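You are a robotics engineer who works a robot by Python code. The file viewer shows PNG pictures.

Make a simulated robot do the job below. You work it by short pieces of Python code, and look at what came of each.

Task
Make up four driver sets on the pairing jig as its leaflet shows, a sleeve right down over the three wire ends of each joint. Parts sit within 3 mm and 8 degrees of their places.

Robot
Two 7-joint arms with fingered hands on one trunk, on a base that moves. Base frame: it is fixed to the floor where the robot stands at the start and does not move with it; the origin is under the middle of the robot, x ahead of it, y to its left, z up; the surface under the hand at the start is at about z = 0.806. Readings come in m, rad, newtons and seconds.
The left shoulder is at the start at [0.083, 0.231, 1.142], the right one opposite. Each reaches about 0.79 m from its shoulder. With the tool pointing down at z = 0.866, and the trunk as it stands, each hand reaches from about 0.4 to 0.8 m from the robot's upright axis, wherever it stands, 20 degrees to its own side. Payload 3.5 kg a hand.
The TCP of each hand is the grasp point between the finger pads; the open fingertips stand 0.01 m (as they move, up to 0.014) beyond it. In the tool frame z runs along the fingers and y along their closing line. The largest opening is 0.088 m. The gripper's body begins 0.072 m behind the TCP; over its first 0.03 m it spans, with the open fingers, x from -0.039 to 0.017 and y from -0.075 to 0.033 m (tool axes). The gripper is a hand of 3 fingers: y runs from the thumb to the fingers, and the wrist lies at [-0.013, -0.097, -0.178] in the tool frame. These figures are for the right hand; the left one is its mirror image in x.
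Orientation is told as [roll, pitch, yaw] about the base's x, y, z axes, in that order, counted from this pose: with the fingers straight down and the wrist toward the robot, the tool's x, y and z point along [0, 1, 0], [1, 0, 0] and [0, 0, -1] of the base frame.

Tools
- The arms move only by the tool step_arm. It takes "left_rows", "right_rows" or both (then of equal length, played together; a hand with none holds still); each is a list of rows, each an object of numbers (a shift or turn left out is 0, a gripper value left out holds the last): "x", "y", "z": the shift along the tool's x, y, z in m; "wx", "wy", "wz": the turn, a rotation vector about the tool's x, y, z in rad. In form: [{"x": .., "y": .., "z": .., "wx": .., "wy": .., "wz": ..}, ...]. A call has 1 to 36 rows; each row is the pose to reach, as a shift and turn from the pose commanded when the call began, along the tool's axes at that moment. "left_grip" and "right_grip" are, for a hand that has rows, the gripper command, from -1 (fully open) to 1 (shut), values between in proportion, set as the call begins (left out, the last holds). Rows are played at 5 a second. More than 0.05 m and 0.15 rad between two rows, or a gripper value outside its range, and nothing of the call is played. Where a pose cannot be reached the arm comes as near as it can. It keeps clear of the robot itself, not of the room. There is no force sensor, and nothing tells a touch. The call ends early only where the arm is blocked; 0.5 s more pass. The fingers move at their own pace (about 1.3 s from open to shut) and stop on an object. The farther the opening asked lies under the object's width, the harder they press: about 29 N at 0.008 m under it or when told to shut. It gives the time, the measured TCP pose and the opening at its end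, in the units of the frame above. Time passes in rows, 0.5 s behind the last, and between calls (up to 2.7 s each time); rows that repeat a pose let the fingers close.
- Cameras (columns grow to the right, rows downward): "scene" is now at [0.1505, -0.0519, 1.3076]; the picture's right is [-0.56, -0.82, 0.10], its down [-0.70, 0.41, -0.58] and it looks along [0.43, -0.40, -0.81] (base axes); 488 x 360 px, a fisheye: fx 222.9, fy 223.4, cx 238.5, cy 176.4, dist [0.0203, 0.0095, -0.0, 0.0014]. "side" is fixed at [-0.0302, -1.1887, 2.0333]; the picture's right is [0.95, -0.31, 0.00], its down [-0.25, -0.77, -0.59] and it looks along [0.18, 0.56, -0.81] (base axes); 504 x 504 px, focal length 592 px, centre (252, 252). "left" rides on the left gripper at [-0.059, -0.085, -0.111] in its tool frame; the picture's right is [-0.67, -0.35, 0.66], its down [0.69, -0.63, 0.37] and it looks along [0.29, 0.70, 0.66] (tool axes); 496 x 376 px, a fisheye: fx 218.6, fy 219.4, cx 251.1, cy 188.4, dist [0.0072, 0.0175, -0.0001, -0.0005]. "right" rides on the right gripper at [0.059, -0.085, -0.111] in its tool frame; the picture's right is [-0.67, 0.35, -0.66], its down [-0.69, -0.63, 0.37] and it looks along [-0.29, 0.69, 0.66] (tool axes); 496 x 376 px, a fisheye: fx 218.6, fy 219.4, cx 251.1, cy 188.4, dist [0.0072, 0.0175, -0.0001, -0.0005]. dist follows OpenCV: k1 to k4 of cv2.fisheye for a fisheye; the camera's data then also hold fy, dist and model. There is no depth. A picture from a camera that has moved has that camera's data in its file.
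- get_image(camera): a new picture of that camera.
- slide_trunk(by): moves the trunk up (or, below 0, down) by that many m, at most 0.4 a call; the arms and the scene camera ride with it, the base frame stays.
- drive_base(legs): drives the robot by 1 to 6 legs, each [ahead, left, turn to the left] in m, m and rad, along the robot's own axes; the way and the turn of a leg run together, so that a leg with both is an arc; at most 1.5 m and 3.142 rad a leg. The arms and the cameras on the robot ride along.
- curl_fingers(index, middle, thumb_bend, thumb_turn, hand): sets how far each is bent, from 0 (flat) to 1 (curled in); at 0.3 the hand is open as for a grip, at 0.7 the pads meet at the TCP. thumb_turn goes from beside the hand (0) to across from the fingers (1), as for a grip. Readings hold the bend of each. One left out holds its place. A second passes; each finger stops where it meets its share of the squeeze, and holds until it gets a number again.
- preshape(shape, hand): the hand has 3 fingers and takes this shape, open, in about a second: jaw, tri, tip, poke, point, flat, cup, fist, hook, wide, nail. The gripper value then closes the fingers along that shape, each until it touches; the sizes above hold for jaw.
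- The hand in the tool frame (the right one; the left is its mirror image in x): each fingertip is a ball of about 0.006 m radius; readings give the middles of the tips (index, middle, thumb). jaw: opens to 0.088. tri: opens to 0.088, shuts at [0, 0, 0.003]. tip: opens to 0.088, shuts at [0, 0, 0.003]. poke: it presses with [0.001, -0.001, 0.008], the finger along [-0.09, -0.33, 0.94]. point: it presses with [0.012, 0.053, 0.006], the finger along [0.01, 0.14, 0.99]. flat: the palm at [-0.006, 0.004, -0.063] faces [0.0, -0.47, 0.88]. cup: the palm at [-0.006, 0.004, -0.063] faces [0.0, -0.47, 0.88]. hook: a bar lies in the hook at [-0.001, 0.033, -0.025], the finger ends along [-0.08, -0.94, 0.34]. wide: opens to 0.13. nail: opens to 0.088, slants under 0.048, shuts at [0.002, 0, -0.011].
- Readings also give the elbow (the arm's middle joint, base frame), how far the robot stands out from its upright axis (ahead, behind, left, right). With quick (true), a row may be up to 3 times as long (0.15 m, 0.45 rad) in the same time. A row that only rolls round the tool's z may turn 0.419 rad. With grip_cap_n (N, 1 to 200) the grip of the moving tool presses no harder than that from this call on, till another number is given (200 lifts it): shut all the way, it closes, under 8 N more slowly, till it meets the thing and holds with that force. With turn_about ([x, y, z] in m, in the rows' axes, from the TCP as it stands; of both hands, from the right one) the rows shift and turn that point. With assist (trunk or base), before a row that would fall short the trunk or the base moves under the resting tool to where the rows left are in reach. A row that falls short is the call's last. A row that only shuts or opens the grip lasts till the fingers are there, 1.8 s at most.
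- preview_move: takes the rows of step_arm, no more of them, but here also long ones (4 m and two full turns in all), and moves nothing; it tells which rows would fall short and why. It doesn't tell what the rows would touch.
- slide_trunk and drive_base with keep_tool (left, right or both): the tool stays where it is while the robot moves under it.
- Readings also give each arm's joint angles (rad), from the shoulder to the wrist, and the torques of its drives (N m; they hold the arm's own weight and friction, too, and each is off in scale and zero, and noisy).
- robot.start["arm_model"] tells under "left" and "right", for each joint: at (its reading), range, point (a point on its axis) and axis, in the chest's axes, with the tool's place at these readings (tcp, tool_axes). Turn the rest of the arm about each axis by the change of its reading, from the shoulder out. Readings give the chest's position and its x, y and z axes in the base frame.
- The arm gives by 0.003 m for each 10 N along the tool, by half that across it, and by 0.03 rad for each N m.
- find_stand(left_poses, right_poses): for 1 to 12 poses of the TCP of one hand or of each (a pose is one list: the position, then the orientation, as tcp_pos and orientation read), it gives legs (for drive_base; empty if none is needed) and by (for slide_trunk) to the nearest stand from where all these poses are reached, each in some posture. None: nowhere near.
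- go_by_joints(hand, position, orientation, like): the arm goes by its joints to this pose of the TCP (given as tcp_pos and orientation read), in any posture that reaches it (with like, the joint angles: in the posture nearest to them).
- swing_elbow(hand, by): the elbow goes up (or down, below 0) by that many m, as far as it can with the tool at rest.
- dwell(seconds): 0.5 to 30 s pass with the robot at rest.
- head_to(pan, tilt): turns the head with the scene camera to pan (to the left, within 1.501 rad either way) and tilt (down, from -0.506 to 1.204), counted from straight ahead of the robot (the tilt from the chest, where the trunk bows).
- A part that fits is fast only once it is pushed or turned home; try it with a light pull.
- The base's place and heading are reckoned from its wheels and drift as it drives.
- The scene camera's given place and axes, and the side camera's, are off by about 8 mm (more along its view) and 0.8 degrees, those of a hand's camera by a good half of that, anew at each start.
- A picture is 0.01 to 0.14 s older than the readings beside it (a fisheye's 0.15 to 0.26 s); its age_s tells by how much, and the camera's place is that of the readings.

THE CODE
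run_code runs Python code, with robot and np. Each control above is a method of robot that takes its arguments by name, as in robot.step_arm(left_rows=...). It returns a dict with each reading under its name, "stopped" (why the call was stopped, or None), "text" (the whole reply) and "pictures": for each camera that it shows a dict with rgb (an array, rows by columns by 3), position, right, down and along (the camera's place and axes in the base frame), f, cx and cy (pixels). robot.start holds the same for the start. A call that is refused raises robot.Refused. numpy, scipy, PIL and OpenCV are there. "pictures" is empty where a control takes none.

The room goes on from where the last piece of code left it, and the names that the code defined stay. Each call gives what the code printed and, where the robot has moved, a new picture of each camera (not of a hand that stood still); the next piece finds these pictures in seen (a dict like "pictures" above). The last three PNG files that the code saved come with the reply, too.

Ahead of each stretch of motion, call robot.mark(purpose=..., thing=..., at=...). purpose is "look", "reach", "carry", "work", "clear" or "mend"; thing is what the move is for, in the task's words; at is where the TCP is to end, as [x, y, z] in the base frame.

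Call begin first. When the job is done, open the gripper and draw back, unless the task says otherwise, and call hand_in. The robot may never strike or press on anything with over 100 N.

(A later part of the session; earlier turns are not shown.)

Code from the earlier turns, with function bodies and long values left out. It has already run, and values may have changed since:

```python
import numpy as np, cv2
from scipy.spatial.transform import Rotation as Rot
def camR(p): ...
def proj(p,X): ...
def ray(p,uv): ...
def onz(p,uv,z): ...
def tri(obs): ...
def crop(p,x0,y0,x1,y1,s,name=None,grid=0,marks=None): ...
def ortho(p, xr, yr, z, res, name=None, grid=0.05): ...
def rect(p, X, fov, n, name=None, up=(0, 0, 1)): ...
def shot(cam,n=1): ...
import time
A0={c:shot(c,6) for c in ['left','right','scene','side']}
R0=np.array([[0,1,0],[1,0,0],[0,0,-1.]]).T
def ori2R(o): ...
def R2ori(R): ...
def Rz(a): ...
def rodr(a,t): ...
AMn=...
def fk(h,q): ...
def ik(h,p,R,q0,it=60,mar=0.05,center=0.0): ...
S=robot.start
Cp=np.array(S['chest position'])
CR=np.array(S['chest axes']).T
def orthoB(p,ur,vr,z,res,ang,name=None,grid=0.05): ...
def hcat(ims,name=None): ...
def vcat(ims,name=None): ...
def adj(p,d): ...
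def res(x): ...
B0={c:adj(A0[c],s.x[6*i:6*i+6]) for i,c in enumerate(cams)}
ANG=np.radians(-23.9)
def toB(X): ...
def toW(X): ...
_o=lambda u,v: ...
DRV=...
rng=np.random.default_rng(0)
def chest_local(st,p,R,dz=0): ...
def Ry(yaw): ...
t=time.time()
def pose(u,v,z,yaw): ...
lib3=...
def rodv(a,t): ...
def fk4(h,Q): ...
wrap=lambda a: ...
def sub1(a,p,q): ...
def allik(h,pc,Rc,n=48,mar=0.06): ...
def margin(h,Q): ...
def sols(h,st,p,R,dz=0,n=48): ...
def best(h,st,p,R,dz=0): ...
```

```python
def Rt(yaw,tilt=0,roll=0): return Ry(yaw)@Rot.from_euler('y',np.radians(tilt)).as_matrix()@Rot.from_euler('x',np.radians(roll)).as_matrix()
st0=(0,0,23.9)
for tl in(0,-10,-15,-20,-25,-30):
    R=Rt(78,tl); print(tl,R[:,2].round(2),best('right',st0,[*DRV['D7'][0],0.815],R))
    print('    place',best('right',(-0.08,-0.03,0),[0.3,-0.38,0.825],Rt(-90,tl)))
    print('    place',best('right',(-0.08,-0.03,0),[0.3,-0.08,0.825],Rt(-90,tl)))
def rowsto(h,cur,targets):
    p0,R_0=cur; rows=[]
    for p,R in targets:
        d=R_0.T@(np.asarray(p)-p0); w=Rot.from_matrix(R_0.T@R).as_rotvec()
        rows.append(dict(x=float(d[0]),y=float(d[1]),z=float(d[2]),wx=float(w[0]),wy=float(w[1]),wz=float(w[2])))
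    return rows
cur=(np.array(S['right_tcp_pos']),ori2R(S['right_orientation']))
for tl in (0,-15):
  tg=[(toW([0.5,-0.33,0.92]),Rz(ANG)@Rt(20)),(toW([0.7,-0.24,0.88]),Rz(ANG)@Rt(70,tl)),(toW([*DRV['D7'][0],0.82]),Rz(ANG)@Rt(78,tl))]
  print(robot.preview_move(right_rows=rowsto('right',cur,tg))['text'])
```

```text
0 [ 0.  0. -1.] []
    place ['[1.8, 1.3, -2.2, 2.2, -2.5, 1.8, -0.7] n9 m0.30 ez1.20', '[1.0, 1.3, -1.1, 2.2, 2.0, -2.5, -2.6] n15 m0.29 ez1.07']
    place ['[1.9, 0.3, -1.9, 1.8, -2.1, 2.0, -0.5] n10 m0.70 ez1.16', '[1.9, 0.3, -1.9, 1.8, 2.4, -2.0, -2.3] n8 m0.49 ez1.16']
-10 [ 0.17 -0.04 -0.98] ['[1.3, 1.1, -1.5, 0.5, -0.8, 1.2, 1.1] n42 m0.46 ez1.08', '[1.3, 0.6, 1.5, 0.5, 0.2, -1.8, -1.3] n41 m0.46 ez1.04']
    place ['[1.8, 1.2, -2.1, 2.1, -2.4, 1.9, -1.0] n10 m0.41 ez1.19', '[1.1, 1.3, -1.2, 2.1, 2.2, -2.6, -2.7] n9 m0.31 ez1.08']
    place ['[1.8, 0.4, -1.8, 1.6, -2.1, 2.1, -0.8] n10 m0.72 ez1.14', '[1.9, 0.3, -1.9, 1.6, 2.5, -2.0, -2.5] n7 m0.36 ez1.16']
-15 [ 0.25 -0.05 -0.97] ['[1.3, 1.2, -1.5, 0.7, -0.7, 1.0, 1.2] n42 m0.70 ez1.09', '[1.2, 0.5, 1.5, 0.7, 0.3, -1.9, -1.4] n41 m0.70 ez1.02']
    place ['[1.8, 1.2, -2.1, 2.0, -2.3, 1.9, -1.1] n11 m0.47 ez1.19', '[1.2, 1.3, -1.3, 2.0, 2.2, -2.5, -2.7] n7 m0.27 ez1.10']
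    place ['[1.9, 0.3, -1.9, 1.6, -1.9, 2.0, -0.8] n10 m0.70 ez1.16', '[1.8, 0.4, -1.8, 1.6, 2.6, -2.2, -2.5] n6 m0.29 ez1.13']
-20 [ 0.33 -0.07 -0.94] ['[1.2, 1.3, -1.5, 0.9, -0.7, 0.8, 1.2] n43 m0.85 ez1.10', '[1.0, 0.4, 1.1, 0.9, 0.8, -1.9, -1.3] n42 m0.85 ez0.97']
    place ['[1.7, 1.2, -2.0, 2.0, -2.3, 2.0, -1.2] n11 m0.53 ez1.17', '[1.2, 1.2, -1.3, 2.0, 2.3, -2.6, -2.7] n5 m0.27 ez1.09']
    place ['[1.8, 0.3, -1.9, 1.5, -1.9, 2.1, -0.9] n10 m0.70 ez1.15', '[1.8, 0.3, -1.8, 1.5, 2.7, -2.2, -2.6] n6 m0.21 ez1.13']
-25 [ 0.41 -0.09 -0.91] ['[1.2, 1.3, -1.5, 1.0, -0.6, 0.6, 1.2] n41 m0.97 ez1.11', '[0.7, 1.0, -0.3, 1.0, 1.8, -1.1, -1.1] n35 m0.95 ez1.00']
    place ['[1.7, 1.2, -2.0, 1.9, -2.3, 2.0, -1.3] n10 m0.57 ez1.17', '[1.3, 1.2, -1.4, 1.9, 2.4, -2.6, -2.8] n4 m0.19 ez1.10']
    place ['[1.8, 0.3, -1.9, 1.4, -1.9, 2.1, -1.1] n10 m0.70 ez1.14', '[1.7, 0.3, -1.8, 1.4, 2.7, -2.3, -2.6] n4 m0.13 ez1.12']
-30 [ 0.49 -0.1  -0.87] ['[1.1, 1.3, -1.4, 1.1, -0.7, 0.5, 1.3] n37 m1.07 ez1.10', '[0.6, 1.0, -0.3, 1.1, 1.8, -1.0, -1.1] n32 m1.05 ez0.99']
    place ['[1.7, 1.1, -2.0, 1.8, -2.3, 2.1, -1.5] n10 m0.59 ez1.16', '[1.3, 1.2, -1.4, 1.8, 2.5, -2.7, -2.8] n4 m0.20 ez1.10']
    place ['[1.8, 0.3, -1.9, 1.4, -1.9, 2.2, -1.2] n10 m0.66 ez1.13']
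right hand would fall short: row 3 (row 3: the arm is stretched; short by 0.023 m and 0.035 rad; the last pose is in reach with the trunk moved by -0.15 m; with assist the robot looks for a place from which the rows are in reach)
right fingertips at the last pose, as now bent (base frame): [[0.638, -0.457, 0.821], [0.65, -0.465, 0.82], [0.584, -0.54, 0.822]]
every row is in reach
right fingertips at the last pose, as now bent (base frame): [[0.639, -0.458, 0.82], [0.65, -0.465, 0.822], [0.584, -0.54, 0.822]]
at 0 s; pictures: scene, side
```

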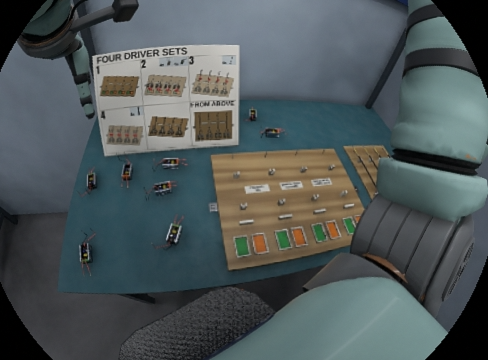

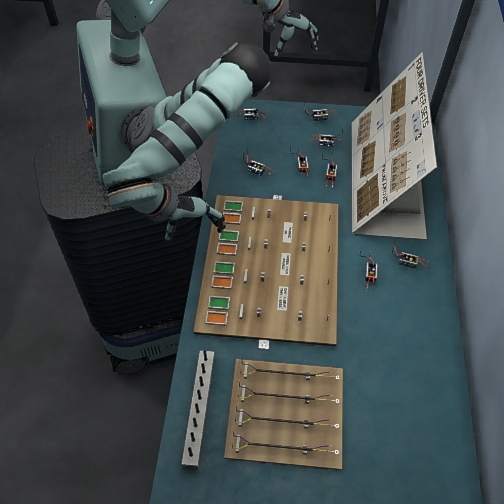

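```python
lib4=r'''
from scipy.spatial.transform import Slerp
from scipy.interpolate import PchipInterpolator
def gw(w): return float(np.clip(1-2*w/0.088,-1,1))
def meas(h): return np.array(ST[h+'_tcp_pos']),ori2R(ST[h+'_orientation'])
def upd(r):
    global ST
    ST={**ST,**{k:v for k,v in r.items() if k!='pictures'}}
    if r.get('stopped'): print('STOPPED:',r['stopped'])
    return r
def show(h):
    p,R=meas(h); Rb=Rz(-ANG)@R
    print(h,'bench',toB(p).round(4),'rpy',np.degrees(R2ori(Rb)).round(1),'open',ST[h+'_opening'],'q',np.round(ST[h+'_joint angles'],2).tolist(),'elb',toB(ST[h+'_elbow']).round(2))
def path(cur,wps,v=0.04,w=0.125,nmin=2):
    Ps=np.array([cur[0]]+[np.asarray(p,float) for p,_ in wps]); Rs=Rot.from_matrix([cur[1]]+[R for _,R in wps])
    d=np.maximum(np.maximum(np.linalg.norm(np.diff(Ps,axis=0),axis=1)/v,(Rs[:-1].inv()*Rs[1:]).magnitude()/w),1e-4)
    s=np.r_[0,np.cumsum(d)]; L=s[-1]; fp=PchipInterpolator(s,Ps) if len(s)>2 else (lambda x:Ps[0]+np.outer(x/L,Ps[1]-Ps[0])); fr=Slerp(s,Rs)
    n=max(nmin,int(np.ceil(L+1.5)))
    while True:
        k=np.arange(n)+.5; sp=np.minimum(1,np.minimum(k,n-k)/2.0); x=np.clip(np.cumsum(sp)/sp.sum()*L,0,L)
        P_=fp(x); R_=fr(x); PP=np.vstack([Ps[:1],P_]); RR=Rot.concatenate([Rs[:1],R_])
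        if np.linalg.norm(np.diff(PP,axis=0),axis=1).max()<min(0.049,v*1.25) and (RR[:-1].inv()*RR[1:]).magnitude().max()<0.148: break
        n+=1
    return list(zip(P_,R_.as_matrix()))
def W_(p,R): return toW(p),Rz(ANG)@R
def prev(h,wps,**k):
    T=path(meas(h),[W_(*x) for x in wps],**k); T=T[::int(np.ceil(len(T)/36))] if len(T)>36 else T
    t=robot.preview_move(**{h+'_rows':rowsto(h,meas(h),T)})['text']; print(len(T),'rows:',t.split('\n')[0]); return 'every row' in t
def move(h,wps,grip=None,cap=None,hold=0,check=True,**k):
    # wps in bench axes, counted from the measured pose
    T=path(meas(h),[W_(*x) for x in wps],**k); T+= [T[-1]]*hold
    if check:
        t=robot.preview_move(**{h+'_rows':rowsto(h,meas(h),T[::-1][::int(np.ceil(len(T)/36))][::-1])})['text']
        if 'every row' not in t: raise RuntimeError(t)
    cur=meas(h)
    while T:
        kw={h+'_rows':rowsto(h,cur,T[:36])}
        if grip is not None: kw[h+'_grip']=grip
        if cap is not None: kw['grip_cap_n']=cap
        r=upd(robot.step_arm(**kw)); cur=T[:36][-1]; T=T[36:]
        if r.get('stopped') or 'short' in r['text']: print(r['text'][:400]); break
    show(h); return r
def here(h):
    p,R=meas(h); return toB(p),Rz(-ANG)@R
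def mark(purpose,thing,at): robot.mark(purpose=purpose,thing=thing,at=[float(x) for x in toW(at)])
def snap(cam,n=6,tag=None):
    p=shot(cam,n); p.pop('f32'); p['st']=dict(ST); p['cam']=cam
    if tag: LOG[tag]=p
    return p
'''
open('lib4.py','w').write(lib4); exec(lib4)
ST={k:v for k,v in S.items() if k not in('pictures','arm_model')}; LOG={}
for c in A0: A0[c]['st']=dict(ST); A0[c]['cam']=c; LOG['s_'+c]=A0[c]
show('right'); show('left')
mark('reach','far green driver',[*DRV['D7'][0],0.82])
r=move('right',[([0.50,-0.29,0.895],Rt(35))],grip=gw(0.052))
print(r['text'])
p=snap('right',6,'r1'); crop(p,0,0,496,376,3,'a.png',grid=20)
orthoB(p,(0.24,0.6),(-0.48,-0.03),0.814,0.00035,ANG,'b.png',grid=0.02)
```

```text
right bench [ 0.2742 -0.4113  1.126 ] rpy [ 0.1  0.2 23.9] open 0.0873 q [2.59, 0.94, 1.09, 2.17, 0.18, 2.32, -0.42] elb [ 0.36 -0.24  1.38]
left bench [0.438  0.1637 1.1341] rpy [ 0.   0.1 24.1] open 0.0877 q [2.15, 0.7, -1.25, 1.79, 2.08, -1.99, 2.21] elb [0.21 0.39 1.28]
right bench [ 0.499  -0.289   0.8974] rpy [ 0.2 -0.1 35. ] open 0.0524 q [1.72, 0.32, 2.07, 2.22, 1.21, 2.44, -0.15] elb [ 0.45 -0.07  1.12]
t: 3.5
left_tcp_pos: [0.467, -0.0275, 1.1343]
left_orientation: [0.001, 0.001, 0.003]
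left_opening: 0.0877
left_shape: jaw
left_bend: [0.3, 0.3, 0.3, 0.97]
left_fingertips: [[-0.0056, 0.0492, 0.0015], [0.0092, 0.0499, 0.0032], [0.0005, -0.0498, 0.0007]]
left_joint angles: [2.152, 0.702, -1.255, 1.789, 2.082, -1.993, 2.213]
left_joint torques: [12.41, 3.0, 8.21, -2.04, -0.39, -0.17, 0.09]
left_elbow: [0.3456, 0.2734, 1.2841]
right_tcp_pos: [0.3391, -0.4664, 0.8974]
right_orientation: [0.003, -0.002, 0.194]
right_opening: 0.0524
right_shape: jaw
right_bend: [0.47, 0.46, 0.47, 0.99]
right_fingertips: [[0.0051, 0.0311, 0.004], [-0.0091, 0.0322, 0.0034], [-0.0008, -0.0324, 0.0032]]
right_joint angles: [1.724, 0.316, 2.066, 2.22, 1.213, 2.445, -0.154]
right_joint torques: [11.32, 2.64, -4.56, 0.96, 0.17, 0.33, -0.01]
right_elbow: [0.3843, -0.2509, 1.1245]
right joints allow a turn about the tool's z of: [1.222, -3.665]
trunk travel left (down, up): [-0.2, 0.255]
robot x, y, heading: [-0.0001, 0.0006, -0.003]
stands out: [0.531, 0.23, 0.321, 0.548]
chest position: [0.0254, -0.0011, 1.1205]
chest axes: [[0.9847, 0.0002, -0.1742], [0.0, 1.0, 0.001], [0.1742, -0.001, 0.9847]]
head pan, tilt: [-0.611, 0.806]
at 3 s; pictures: scene, right, side, a.png, b.png
```

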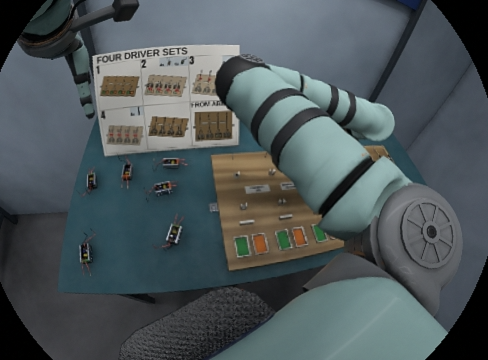

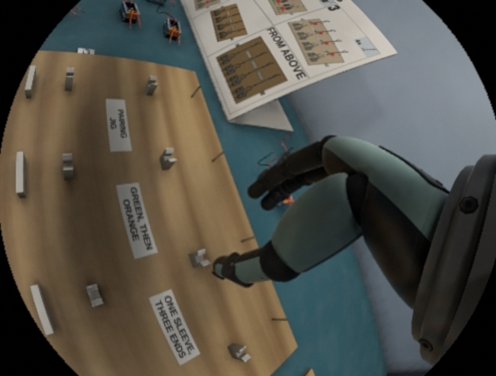

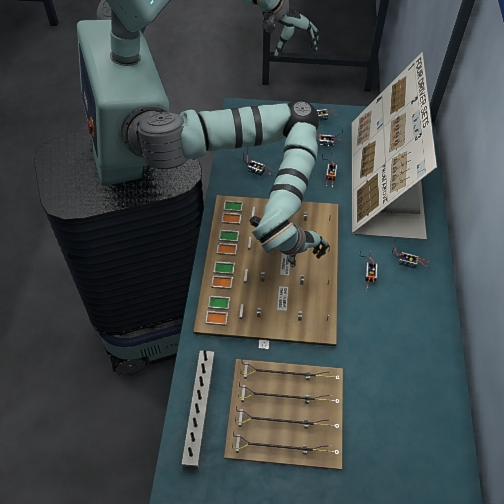

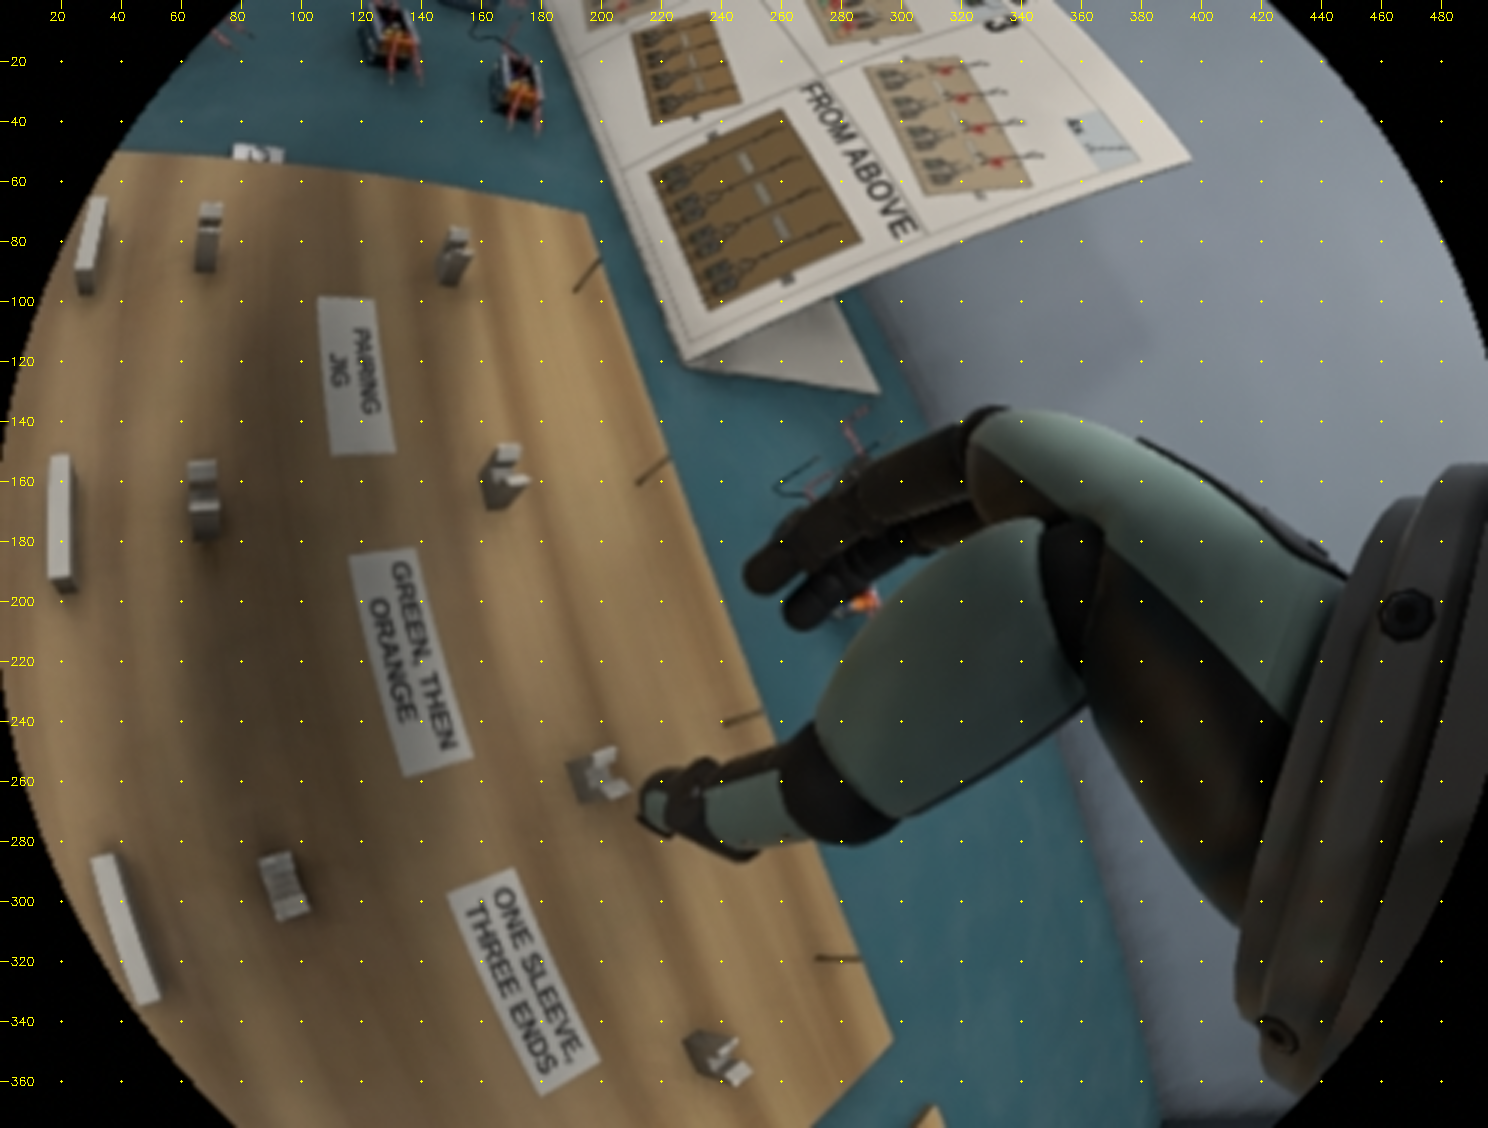

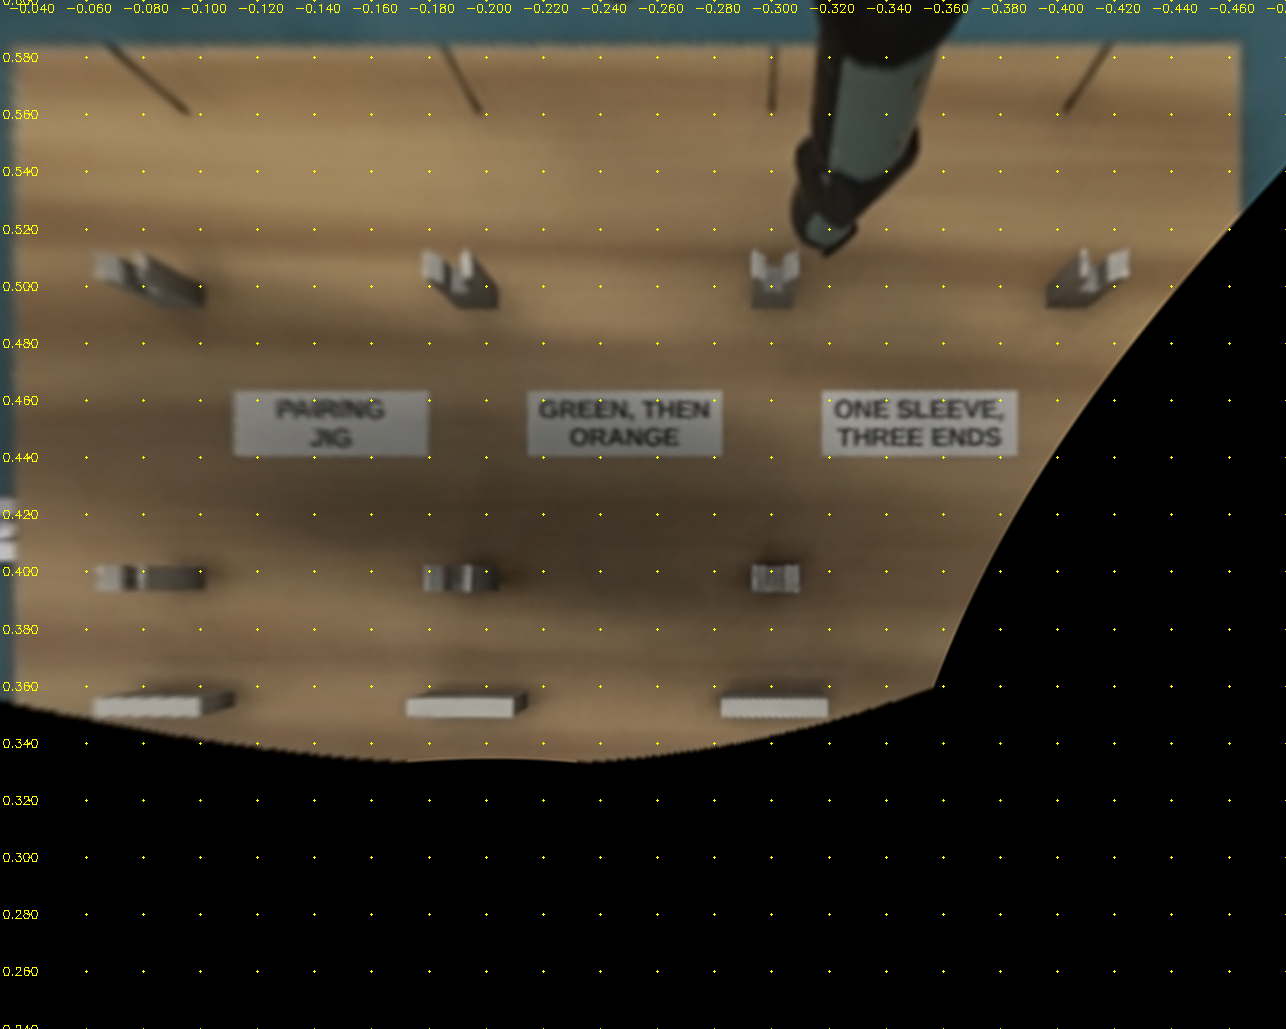

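```python
Rg=Rt(77.7,-13); pg=np.array([*DRV['D7'][0],0.818])
r=move('right',[([0.68,-0.245,0.895],Rt(68,-10)),(pg-Rg[:,2]*0.058,Rg)])
p=snap('right',8,'r2'); crop(p,0,0,496,376,2,'a.png',grid=20)
uv=proj(p,toW(pg)); print(uv); crop(p,uv[0]-60,uv[1]-55,uv[0]+60,uv[1]+55,9,'b.png',grid=10)
```

```text
right bench [ 0.7519 -0.2074  0.8751] rpy [-12.8   0.2  77.8] open 0.0524 q [1.48, 0.44, 1.78, 0.96, 1.79, 2.06, 0.34] elb [ 0.46 -0.13  1.07]
[203.92538602 242.32642672]
at 6 s; pictures: scene, right, side, a.png, b.png
```

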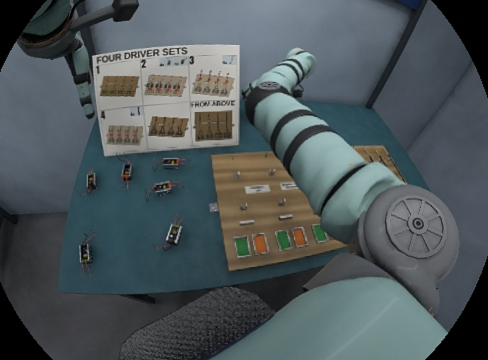

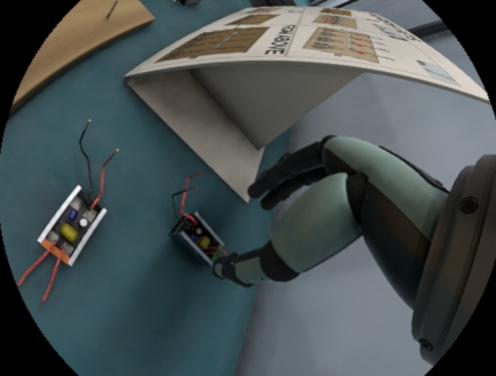

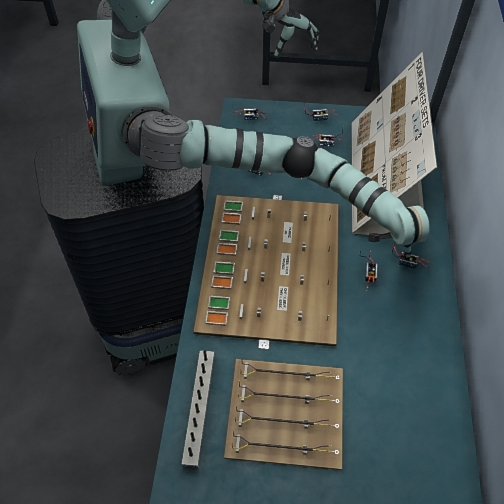

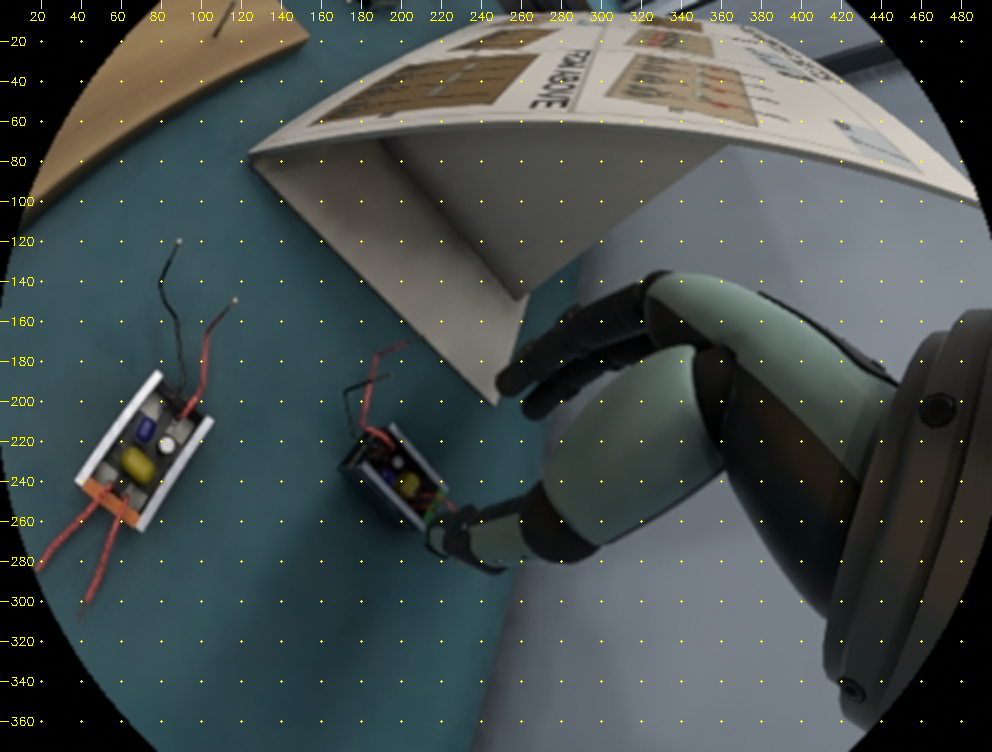

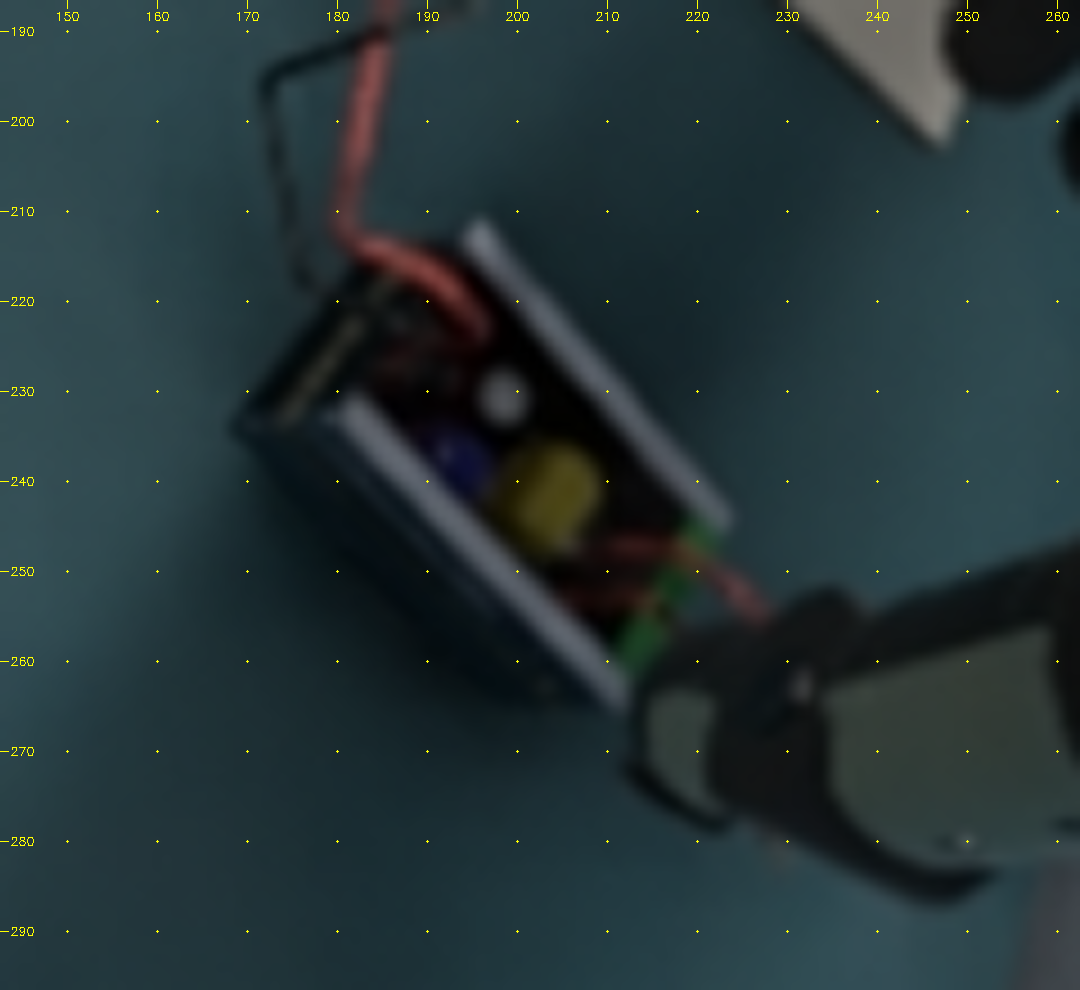

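```python
def montage(items,name,half=9,s=14,cols=5,gain=1.0,gamma=1.0):
    tiles=[]
    for p,uv,lab in items:
        x0=int(round(uv[0]))-half; y0=int(round(uv[1]))-half; n=2*half+1
        im=np.pad(p['rgb'],((40,40),(40,40),(0,0)))[y0+40:y0+40+n,x0+40:x0+40+n].astype(np.float32)
        im=np.clip(255*(im*gain/255)**gamma,0,255).astype(np.uint8)
        c=np.ascontiguousarray(cv2.resize(im,None,fx=s,fy=s,interpolation=cv2.INTER_CUBIC))
        for x in range(x0,x0+n):
            for y in range(y0,y0+n):
                if x%5==0 and y%5==0: cv2.circle(c,(int((x-x0+.5)*s),int((y-y0+.5)*s)),1,(255,255,0),-1)
            if x%5==0: cv2.putText(c,str(x),(int((x-x0+.5)*s)-12,11),0,.38,(255,255,0),1)
        for y in range(y0,y0+n):
            if y%5==0: cv2.putText(c,str(y),(1,int((y-y0+.5)*s)+4),0,.38,(255,255,0),1)
        cv2.drawMarker(c,(int((uv[0]-x0+.5)*s),int((uv[1]-y0+.5)*s)),(255,0,255),cv2.MARKER_CROSS,9,1)
        cv2.putText(c,lab,(30,n*s-5),0,.45,(0,255,255),1); tiles.append(c)
    return vcat([hcat(tiles[i:i+cols]) for i in range(0,len(tiles),cols)],name)
def toolpt(p,x):
    h=p['cam']; return np.array(p['st'][h+'_tcp_pos'])+ori2R(p['st'][h+'_orientation'])@np.asarray(x)
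for t in['s_right','r1','r2','s_left']:
    p=LOG[t]; h=p['cam']; R=ori2R(p['st'][h+'_orientation'])
    print(t,(R.T@(p['position']-p['st'][h+'_tcp_pos'])).round(4),(R.T@p['along']).round(4),(R.T@p['right']).round(4),p['st'][h+'_fingertips'])
it=[]
for t in['s_right','r1','s_left']:
    p=LOG[t]
    for i,x in enumerate(p['st'][p['cam']+'_fingertips']): it.append((p,proj(p,toolpt(p,x)),t+str(i)))
montage(it,'a.png',half=15,s=12,cols=3,gamma=0.6)
r1,r2,s0=LOG['r1'],LOG['r2'],LOG['s_right']
montage([(r1,(194.5,71),'r1 BL'),(r1,(297.5,346),'r1 BR'),(r1,(227.5,122),'r1 LF'),(r1,(293,131),'r1 base'),(r1,(396.5,53),'r1 LT'),
 (r2,(154,19),'r2 BL'),(r2,(124,78),'r2 LF'),(r2,(247,202),'r2 base'),(r2,(107,17),'r2 pin1'),(r1,(191,97),'r1 pin1'),
 (s0,(184.5,95),'s BL'),(s0,(250.5,222.5),'s BR'),(s0,(204,118.5),'s LF'),(s0,(243,116),'s base'),(s0,(292,69),'s LT'),
 (r2,(89,120),'r2 D8 k'),(r2,(117,149),'r2 D8 r'),(r2,(196,187),'r2 D7 k'),(r2,(206,170),'r2 D7 r'),(r1,(283,140),'r1 D7 r')],'b.png',gamma=0.7)
```

```text
s_right [ 0.0601 -0.0869 -0.1104] [-0.2858  0.6957  0.6589] [-0.6685  0.3479 -0.6573] [[0.0057, 0.0489, 0.0016], [-0.0088, 0.05, 0.0025], [0.0004, -0.0496, 0.0004]]
r1 [ 0.0587 -0.0848 -0.1102] [-0.2838  0.6945  0.6611] [-0.6708  0.3487 -0.6544] [[0.0051, 0.0311, 0.004], [-0.0091, 0.0322, 0.0034], [-0.0008, -0.0324, 0.0032]]
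r2 [ 0.059  -0.0836 -0.1101] [-0.2879  0.6936  0.6604] [-0.6679  0.3487 -0.6575] [[0.0051, 0.0311, 0.004], [-0.0091, 0.0322, 0.0034], [-0.0008, -0.0324, 0.0032]]
s_left [-0.0596 -0.084  -0.1099] [0.2837 0.6957 0.6598] [-0.6693 -0.3492  0.6558] [[-0.0056, 0.0492, 0.0015], [0.0092, 0.0499, 0.0032], [0.0005, -0.0498, 0.0007]]
at 6 s; pictures: a.png, b.png
```

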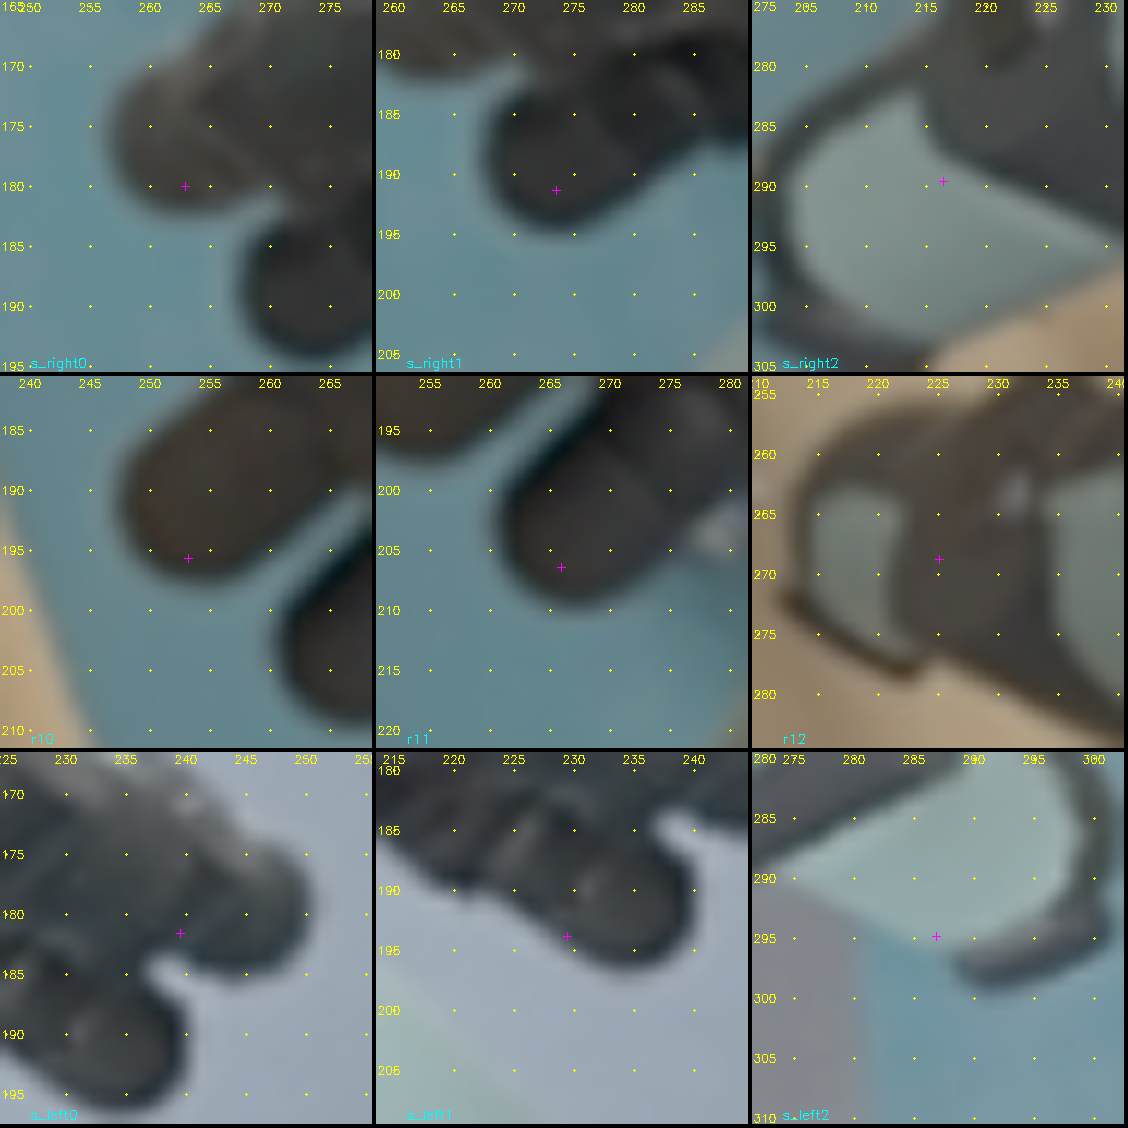

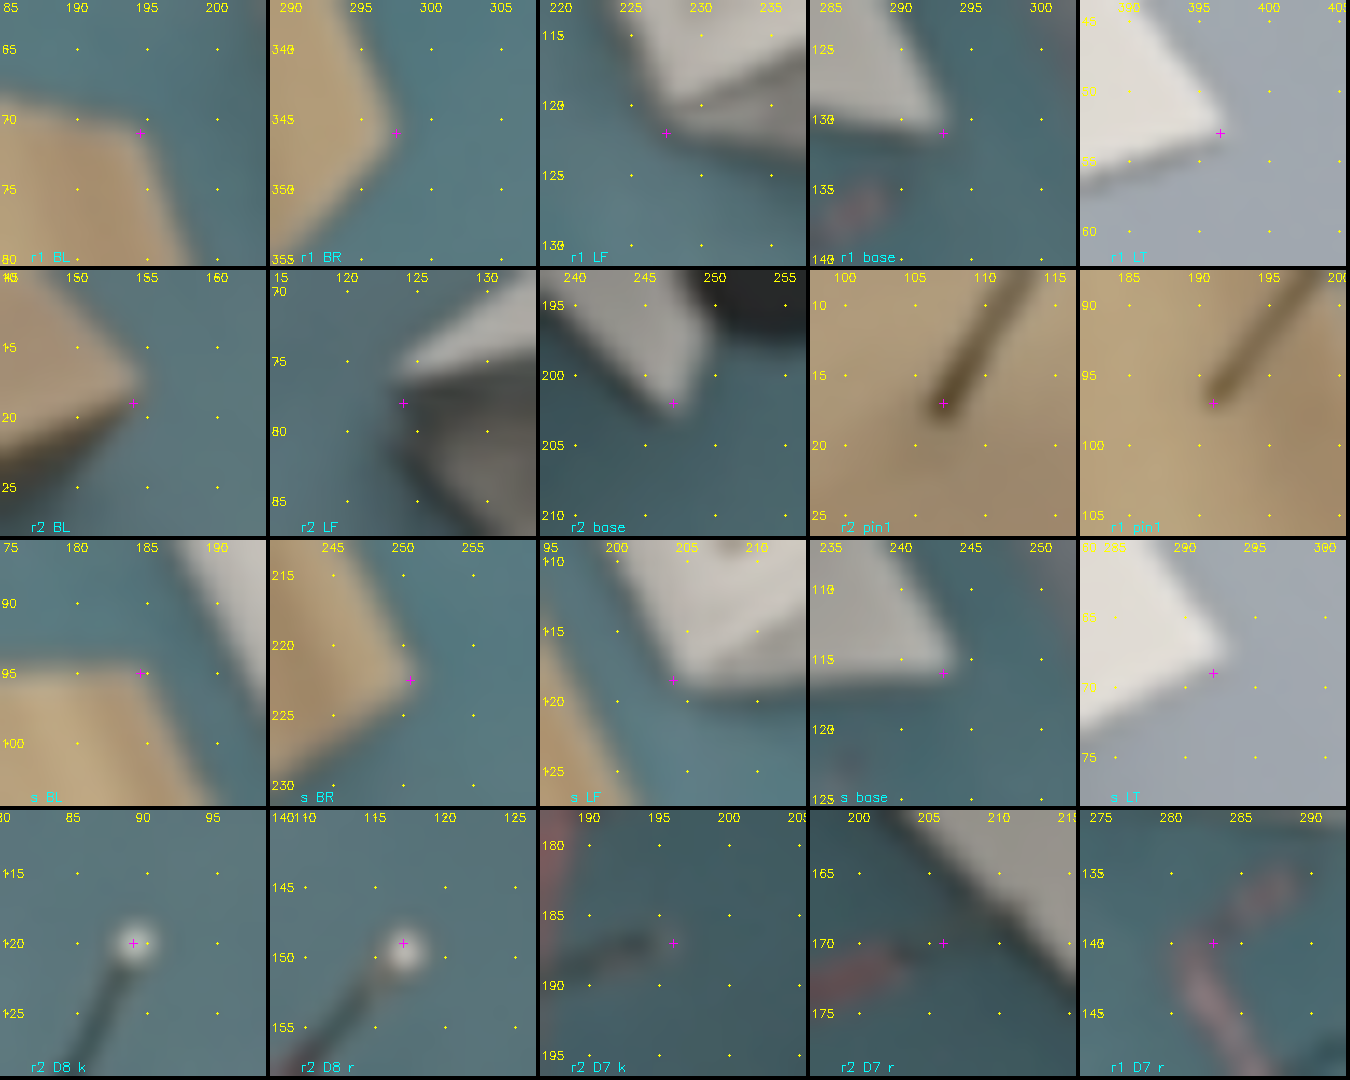

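```python
for c in['left','scene']:
    p=shot(c,1); print(c,p['position'],A0[c]['position'],p['along'],A0[c]['along'],p['right'],A0[c]['right'])
print(ST['left_tcp_pos'],ST['left_orientation'],ST['chest position'],ST['chest axes'],ST['robot x, y, heading'])
for t in['s_right','r1','r2']:
    p=LOG[t]; s=p['st']; C=np.array(s['chest axes']).T; pf,Rf,_,_=fk('right',s['right_joint angles']); pw=CR@pf+Cp; Rw=CR@Rf
    print(t,'fk-tcp',(pw-s['right_tcp_pos']).round(4),'cam in fk',(Rw.T@(p['position']-pw)).round(4),(Rw.T@p['along']).round(4))
print(seen['right']['position'],LOG['r2']['position'])
```

```text
left [ 0.3834 -0.0875  1.2444] [ 0.3831 -0.0877  1.2441] [ 0.6937  0.2863 -0.6608] [ 0.6942  0.2858 -0.6605] [-0.3483 -0.6698 -0.6559] [-0.3478 -0.6703 -0.6555]
scene [ 0.1524 -0.0518  1.3074] [ 0.1505 -0.0519  1.3076] [ 0.4327 -0.3956 -0.8101] [ 0.4338 -0.3956 -0.8095] [-0.5641 -0.8198  0.0991] [-0.5642 -0.8198  0.0983]
[0.467, -0.0275, 1.1344] [0.001, 0.001, 0.003] [0.0258, -0.0016, 1.1215] [[0.9846, 0.0002, -0.1748], [0.0, 1.0, 0.0012], [0.1748, -0.0012, 0.9846]] [-0.0001, 0.0006, -0.003]
s_right fk-tcp [-0.0039  0.001   0.0013] cam in fk [ 0.0589 -0.0825 -0.1096] [-0.2846  0.6929  0.6625]
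r1 fk-tcp [-0.0038 -0.0003  0.0017] cam in fk [ 0.0582 -0.0808 -0.1087] [-0.2834  0.6934  0.6626]
r2 fk-tcp [-0.0029  0.0005  0.0037] cam in fk [ 0.0567 -0.0824 -0.1062] [-0.2845  0.6938  0.6617]
[ 0.4881 -0.5132  0.9697] [ 0.4881 -0.5132  0.9697]
at 6 s; pictures: none, as the robot has not moved
```

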